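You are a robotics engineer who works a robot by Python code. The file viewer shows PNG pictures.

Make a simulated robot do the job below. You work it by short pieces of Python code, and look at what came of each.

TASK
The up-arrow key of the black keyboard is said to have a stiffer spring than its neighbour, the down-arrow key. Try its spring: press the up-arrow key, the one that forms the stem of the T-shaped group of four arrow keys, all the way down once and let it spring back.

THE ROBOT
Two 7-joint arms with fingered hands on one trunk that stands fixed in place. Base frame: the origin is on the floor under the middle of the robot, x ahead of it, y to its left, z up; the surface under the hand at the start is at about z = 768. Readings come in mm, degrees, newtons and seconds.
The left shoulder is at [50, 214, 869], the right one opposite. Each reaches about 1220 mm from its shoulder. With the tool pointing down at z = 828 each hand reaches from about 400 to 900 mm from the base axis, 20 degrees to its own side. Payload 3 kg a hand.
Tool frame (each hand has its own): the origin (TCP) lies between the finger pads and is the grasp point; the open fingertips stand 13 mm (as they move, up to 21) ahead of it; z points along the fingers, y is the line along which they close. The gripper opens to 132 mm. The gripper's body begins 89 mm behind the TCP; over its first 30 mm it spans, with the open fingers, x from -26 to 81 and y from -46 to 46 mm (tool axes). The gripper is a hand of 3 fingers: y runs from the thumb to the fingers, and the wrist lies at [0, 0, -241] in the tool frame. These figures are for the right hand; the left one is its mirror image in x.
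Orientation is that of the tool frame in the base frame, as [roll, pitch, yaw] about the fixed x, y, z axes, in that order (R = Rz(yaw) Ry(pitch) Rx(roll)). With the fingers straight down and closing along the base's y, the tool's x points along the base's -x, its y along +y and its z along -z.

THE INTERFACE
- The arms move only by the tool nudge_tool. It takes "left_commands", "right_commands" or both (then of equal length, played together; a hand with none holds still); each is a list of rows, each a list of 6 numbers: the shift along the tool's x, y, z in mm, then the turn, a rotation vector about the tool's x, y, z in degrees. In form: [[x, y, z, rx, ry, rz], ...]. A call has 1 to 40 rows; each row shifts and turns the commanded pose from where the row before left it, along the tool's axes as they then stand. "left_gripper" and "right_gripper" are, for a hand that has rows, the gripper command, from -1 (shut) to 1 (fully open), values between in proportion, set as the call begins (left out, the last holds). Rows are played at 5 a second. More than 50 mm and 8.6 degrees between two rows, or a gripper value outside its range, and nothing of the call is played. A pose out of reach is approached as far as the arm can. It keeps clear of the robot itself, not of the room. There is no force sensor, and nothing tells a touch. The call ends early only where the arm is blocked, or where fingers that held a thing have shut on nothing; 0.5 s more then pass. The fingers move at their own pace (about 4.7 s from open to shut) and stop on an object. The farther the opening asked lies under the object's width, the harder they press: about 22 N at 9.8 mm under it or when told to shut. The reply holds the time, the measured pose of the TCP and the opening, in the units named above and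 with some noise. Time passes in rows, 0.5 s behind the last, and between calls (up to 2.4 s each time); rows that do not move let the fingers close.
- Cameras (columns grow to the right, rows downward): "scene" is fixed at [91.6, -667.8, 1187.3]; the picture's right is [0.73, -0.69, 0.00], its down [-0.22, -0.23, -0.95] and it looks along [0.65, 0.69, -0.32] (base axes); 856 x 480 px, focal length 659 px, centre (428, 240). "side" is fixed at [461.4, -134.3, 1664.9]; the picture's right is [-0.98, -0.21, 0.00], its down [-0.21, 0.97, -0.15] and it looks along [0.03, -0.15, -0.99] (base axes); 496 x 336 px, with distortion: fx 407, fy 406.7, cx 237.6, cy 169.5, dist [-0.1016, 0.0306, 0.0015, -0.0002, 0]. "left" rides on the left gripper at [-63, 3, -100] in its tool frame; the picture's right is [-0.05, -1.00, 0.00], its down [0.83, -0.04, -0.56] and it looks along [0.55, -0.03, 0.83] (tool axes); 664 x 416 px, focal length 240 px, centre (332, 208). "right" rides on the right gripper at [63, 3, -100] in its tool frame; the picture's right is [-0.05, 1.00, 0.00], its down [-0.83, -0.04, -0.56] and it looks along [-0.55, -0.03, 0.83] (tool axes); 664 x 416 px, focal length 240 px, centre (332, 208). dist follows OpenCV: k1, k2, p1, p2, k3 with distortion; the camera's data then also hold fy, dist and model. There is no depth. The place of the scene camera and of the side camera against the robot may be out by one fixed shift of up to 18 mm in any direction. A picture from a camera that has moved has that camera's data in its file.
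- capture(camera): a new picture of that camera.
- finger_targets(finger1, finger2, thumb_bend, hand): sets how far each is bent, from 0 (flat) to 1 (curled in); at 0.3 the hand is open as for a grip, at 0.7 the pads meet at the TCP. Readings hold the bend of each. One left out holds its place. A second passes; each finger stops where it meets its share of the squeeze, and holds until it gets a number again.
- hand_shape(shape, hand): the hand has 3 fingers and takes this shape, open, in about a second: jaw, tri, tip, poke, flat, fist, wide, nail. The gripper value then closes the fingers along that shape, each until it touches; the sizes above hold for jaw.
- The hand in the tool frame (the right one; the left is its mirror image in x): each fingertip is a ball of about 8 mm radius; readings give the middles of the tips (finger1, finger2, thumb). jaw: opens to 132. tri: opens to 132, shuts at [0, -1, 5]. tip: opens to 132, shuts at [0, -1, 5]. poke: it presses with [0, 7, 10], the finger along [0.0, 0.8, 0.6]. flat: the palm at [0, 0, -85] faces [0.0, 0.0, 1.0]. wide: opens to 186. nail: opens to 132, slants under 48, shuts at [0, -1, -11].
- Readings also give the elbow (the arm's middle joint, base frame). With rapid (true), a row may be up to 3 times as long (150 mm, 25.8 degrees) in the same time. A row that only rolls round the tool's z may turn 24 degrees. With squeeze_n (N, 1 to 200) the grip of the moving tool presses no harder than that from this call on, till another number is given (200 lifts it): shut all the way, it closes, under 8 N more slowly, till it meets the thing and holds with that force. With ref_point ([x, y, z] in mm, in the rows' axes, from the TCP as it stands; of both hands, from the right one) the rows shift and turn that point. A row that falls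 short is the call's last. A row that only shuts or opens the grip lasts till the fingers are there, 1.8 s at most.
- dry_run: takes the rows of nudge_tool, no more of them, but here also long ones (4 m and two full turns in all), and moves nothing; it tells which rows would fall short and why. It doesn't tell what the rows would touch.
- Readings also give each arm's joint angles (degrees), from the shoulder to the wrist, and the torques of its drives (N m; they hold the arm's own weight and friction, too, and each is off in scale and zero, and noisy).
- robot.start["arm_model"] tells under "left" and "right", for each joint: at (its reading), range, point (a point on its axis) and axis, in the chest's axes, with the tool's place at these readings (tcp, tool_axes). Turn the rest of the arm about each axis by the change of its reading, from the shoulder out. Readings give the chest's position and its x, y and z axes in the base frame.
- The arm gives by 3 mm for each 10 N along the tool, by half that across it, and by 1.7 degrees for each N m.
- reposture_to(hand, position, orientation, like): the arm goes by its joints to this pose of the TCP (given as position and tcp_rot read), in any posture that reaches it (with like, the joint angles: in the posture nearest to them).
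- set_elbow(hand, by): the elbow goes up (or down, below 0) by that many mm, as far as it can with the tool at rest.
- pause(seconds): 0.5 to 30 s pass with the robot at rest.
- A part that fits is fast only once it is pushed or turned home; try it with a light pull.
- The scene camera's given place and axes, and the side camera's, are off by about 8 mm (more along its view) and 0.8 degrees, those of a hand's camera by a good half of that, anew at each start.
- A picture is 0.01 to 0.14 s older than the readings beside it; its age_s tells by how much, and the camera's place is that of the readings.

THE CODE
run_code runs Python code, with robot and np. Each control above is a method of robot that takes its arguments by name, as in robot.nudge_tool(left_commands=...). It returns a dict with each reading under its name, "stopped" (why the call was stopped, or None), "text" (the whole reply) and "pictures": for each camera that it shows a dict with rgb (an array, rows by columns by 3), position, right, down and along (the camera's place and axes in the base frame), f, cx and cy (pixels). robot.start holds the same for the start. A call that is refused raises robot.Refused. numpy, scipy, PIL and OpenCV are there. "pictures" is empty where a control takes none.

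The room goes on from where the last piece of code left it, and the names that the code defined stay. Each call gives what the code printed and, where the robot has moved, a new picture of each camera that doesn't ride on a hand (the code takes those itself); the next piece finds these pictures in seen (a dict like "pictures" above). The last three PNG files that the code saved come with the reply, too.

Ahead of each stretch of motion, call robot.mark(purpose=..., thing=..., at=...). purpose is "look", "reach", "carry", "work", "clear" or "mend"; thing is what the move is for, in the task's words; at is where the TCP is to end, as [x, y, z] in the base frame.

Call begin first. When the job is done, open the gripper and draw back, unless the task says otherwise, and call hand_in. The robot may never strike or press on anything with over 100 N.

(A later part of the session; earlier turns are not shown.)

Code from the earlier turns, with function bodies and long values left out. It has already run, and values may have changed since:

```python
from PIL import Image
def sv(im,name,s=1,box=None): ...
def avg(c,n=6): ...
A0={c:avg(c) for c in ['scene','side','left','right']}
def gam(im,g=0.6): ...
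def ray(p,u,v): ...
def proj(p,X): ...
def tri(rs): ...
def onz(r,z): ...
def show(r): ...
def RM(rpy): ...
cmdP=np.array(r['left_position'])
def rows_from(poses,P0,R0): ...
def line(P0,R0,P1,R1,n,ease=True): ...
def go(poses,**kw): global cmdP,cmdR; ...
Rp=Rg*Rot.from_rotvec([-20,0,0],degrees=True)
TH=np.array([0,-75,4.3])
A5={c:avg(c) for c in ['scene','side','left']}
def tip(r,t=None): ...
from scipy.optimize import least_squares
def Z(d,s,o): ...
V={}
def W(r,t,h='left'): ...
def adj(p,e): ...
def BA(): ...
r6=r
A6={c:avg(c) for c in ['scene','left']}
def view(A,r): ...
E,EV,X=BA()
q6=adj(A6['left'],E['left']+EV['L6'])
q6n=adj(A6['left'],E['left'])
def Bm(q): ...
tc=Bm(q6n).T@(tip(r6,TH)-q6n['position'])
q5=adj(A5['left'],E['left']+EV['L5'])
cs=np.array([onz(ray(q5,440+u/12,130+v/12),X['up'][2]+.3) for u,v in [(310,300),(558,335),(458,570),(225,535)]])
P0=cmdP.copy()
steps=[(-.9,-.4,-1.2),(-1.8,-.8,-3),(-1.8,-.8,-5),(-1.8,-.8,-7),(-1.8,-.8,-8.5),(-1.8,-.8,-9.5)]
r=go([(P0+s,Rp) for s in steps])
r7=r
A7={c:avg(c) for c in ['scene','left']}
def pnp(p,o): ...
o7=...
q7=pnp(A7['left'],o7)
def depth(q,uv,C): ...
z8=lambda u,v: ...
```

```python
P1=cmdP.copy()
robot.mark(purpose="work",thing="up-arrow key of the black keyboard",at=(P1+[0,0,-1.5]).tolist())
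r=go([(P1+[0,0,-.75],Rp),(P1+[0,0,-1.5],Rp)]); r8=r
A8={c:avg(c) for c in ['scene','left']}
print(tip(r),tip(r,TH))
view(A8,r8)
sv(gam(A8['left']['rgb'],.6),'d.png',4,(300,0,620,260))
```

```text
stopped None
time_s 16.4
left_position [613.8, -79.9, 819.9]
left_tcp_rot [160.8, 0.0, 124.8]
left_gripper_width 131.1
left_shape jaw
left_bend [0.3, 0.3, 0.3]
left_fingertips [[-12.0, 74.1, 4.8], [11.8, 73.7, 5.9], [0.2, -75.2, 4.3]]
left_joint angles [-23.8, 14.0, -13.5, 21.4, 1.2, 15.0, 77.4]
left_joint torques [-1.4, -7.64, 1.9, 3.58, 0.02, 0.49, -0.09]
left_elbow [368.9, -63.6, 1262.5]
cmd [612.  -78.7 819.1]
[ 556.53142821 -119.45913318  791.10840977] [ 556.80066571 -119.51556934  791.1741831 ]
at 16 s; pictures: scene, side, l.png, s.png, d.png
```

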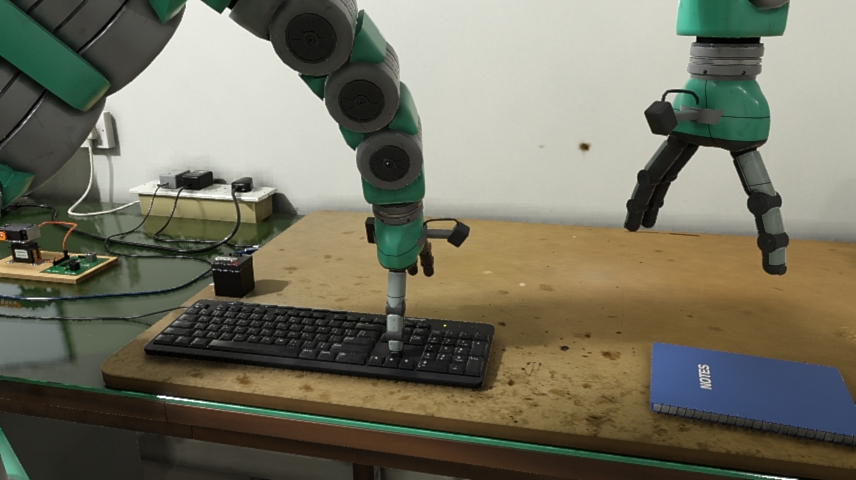

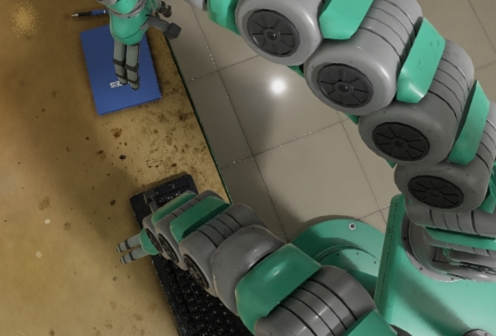

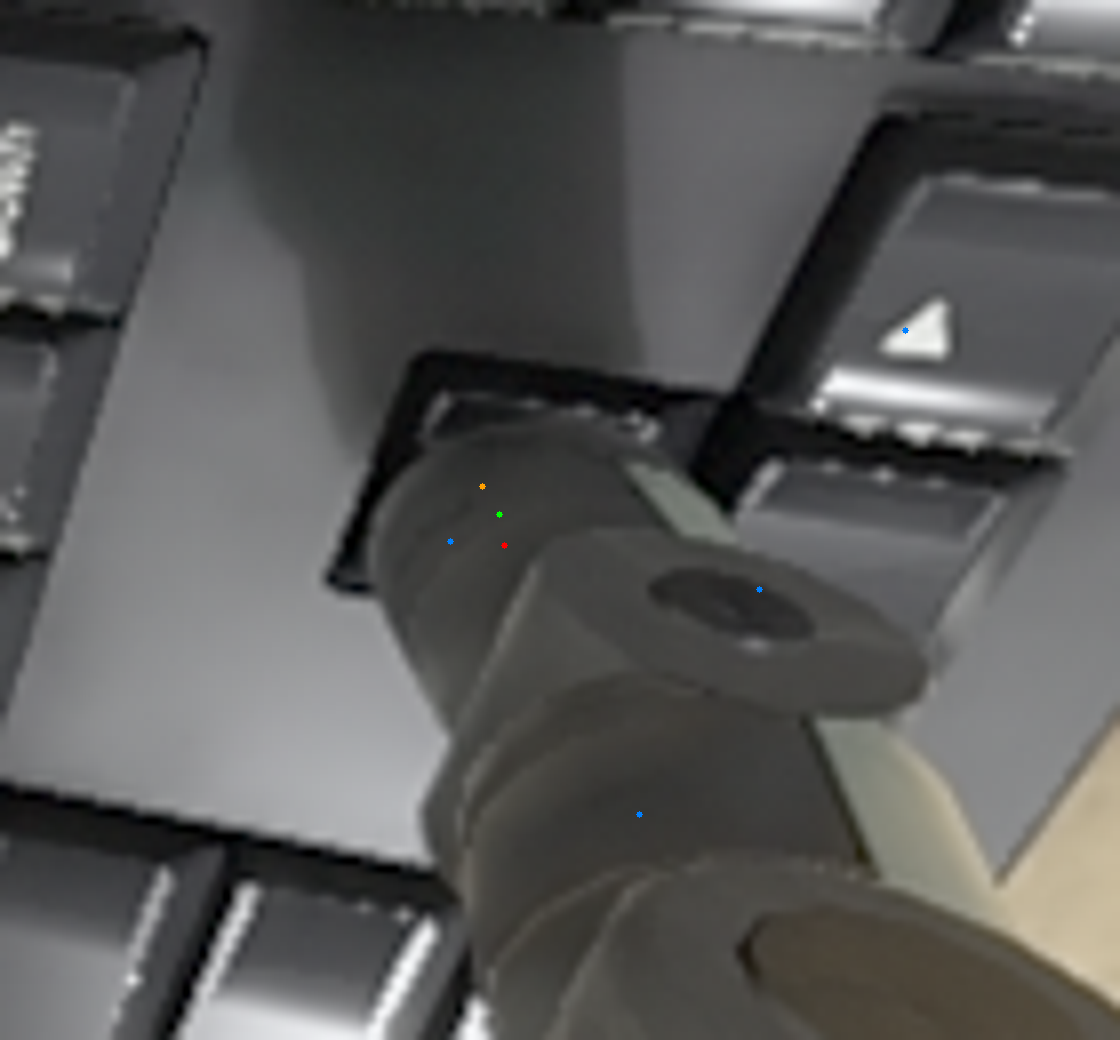

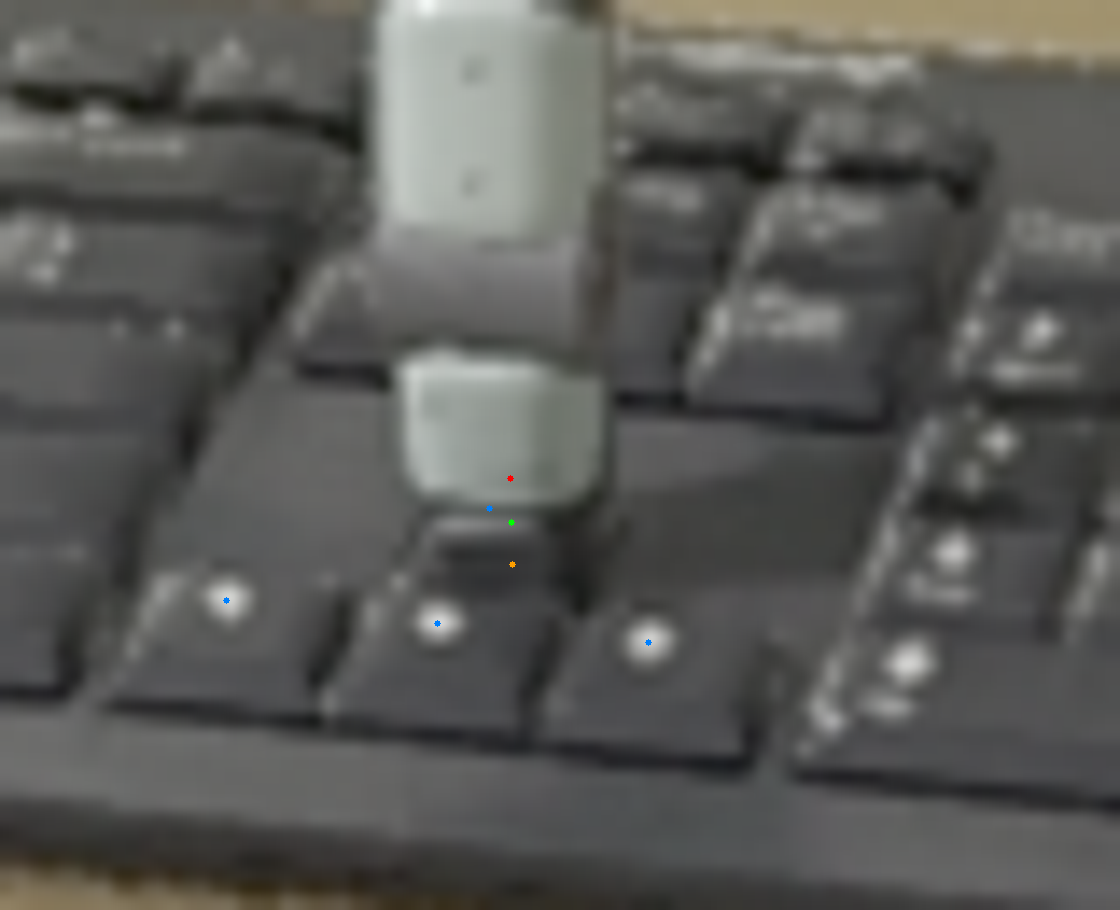

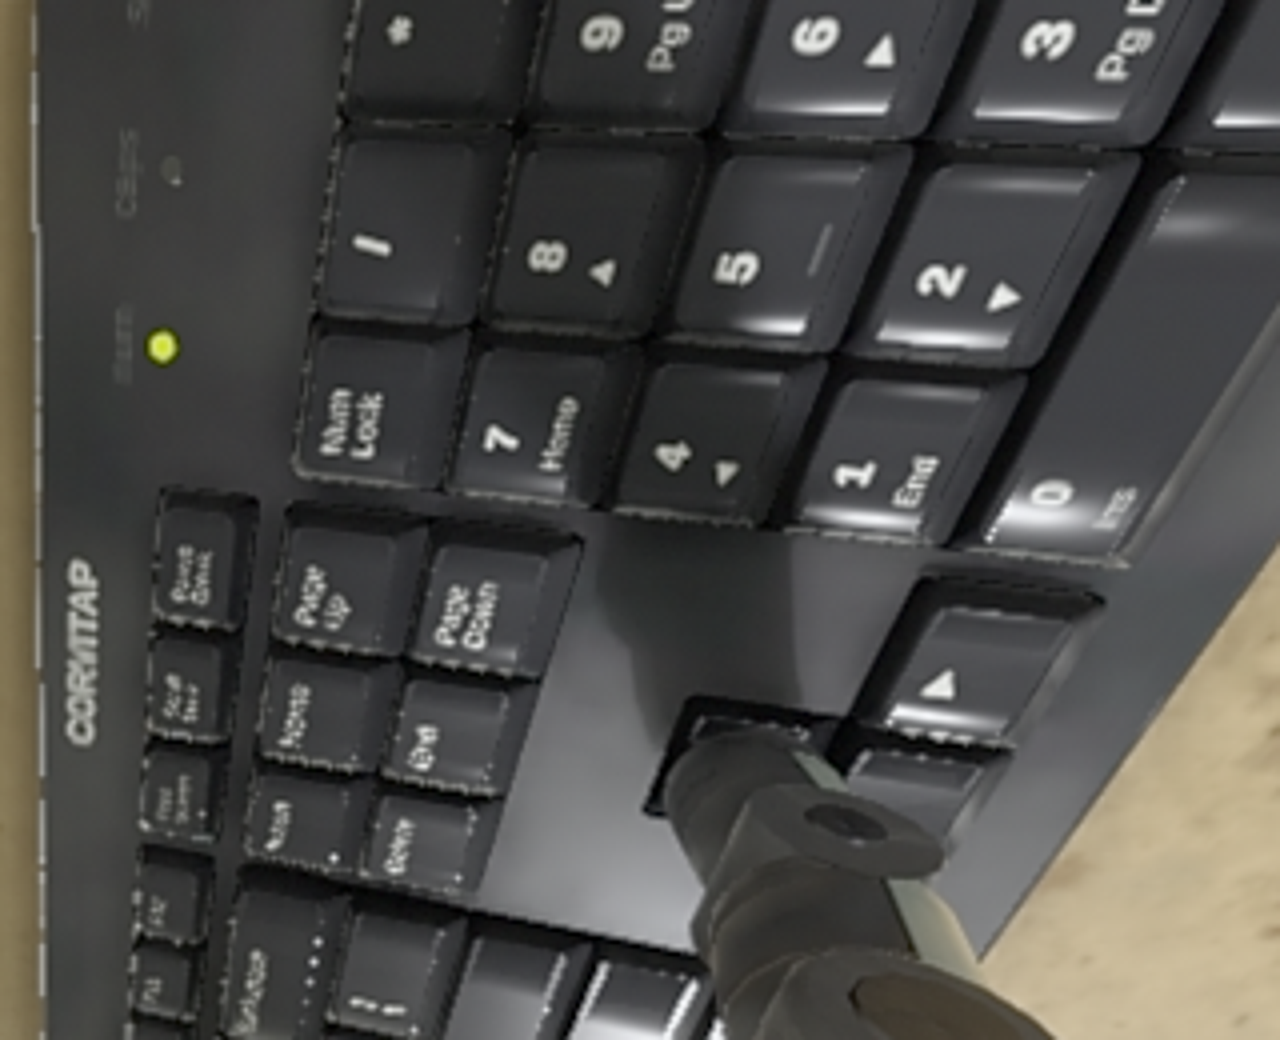

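```python
P2=cmdP.copy()
robot.mark(purpose="clear",thing="up-arrow key of the black keyboard",at=(P2+[0,0,125]).tolist())
r=go([(P2+[0,0,z],Rp) for z in [5,15,35,62,88,108,120,125]]); r9=r
A9={c:avg(c) for c in ['scene','left']}
box=(360,325,440,385)
I=np.hstack([np.array(Image.fromarray(gam(A['scene']['rgb'],.55).astype(np.uint8)).crop(box).resize((640,480),Image.BICUBIC)) for A in (A0,A9)])
Image.fromarray(I).save('s.png')
sv(gam(A9['left']['rgb'],.6),'l.png',6,(340,20,540,200))
```

```text
stopped None
time_s 18.5
left_position [612.4, -81.8, 943.3]
left_tcp_rot [160.2, -0.1, 125.0]
left_gripper_width 131.4
left_shape jaw
left_bend [0.3, 0.3, 0.3]
left_fingertips [[-12.0, 74.1, 4.8], [11.8, 73.7, 5.9], [0.2, -75.2, 4.3]]
left_joint angles [-23.6, 11.3, -12.1, 19.1, 1.1, 20.5, 73.2]
left_joint torques [-0.68, -18.68, 3.22, -5.46, -0.34, 0.01, -0.08]
left_elbow [338.9, -42.1, 1335.2]
cmd [612.  -78.7 944.1]
at 18 s; pictures: scene, side, s.png, l.png
```

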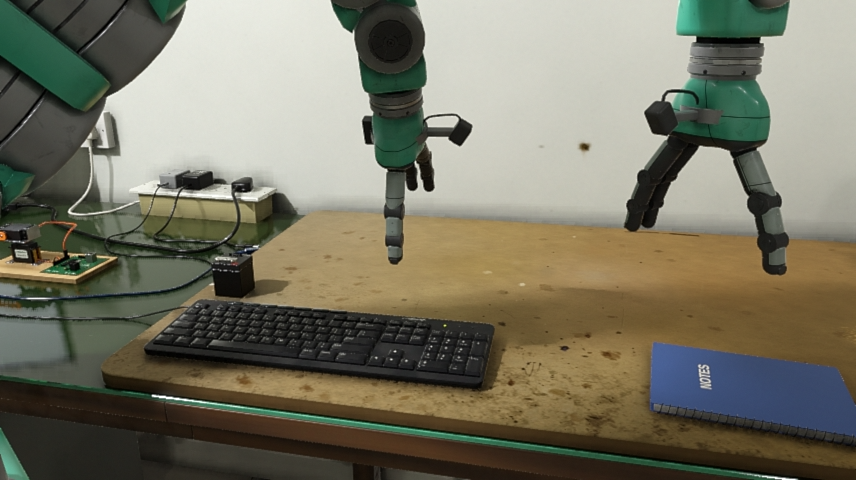

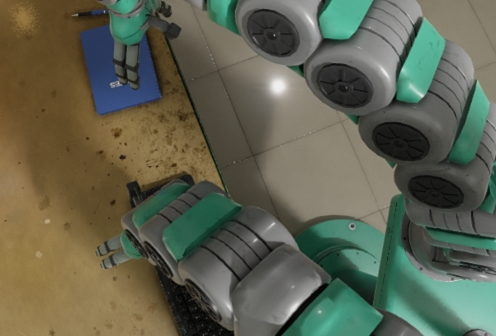

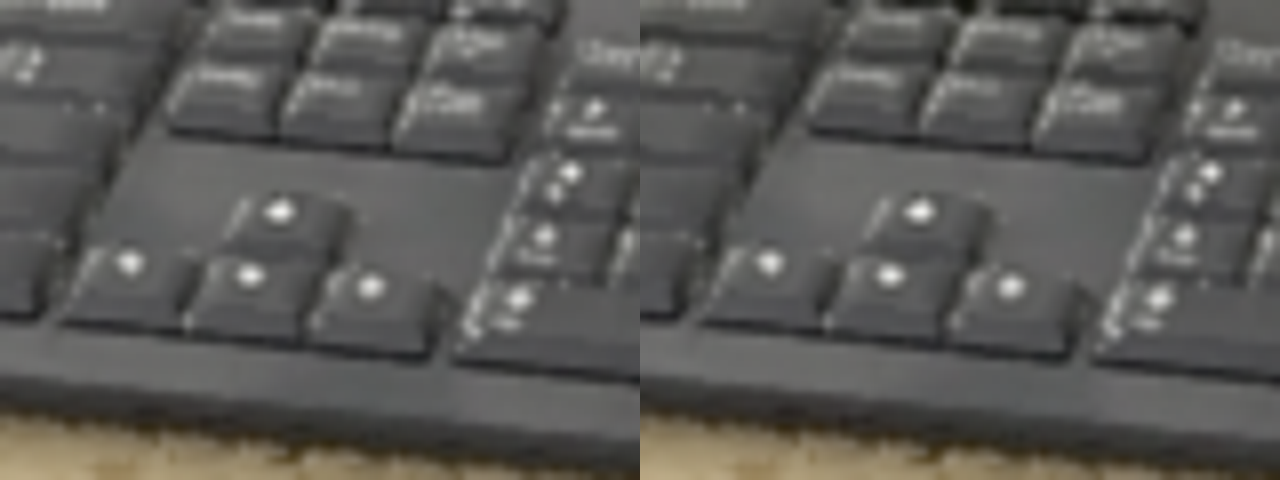

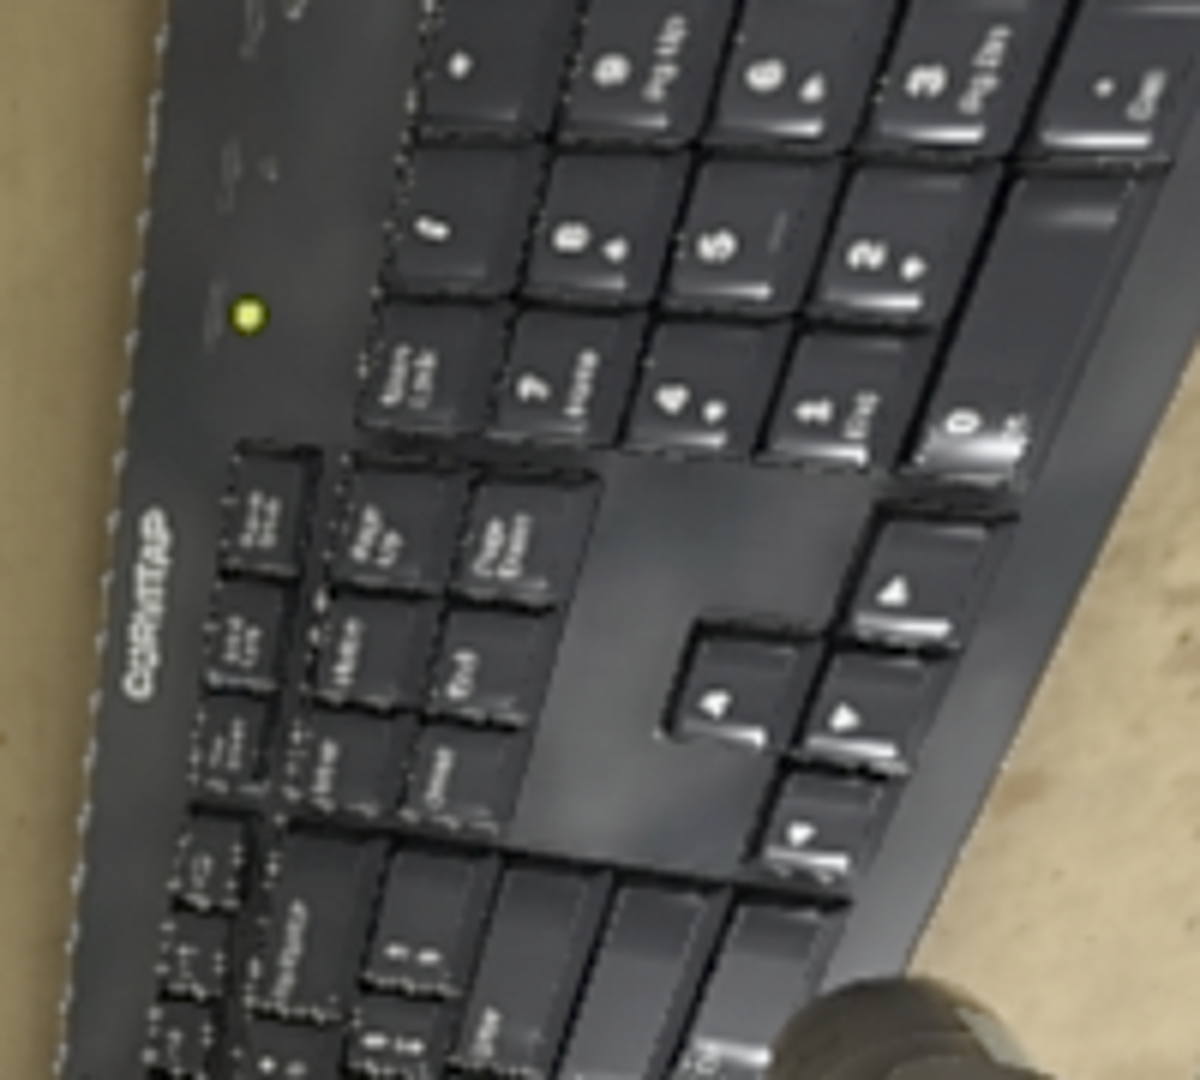

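Request:
hand_in()

```text
Handed in.
```

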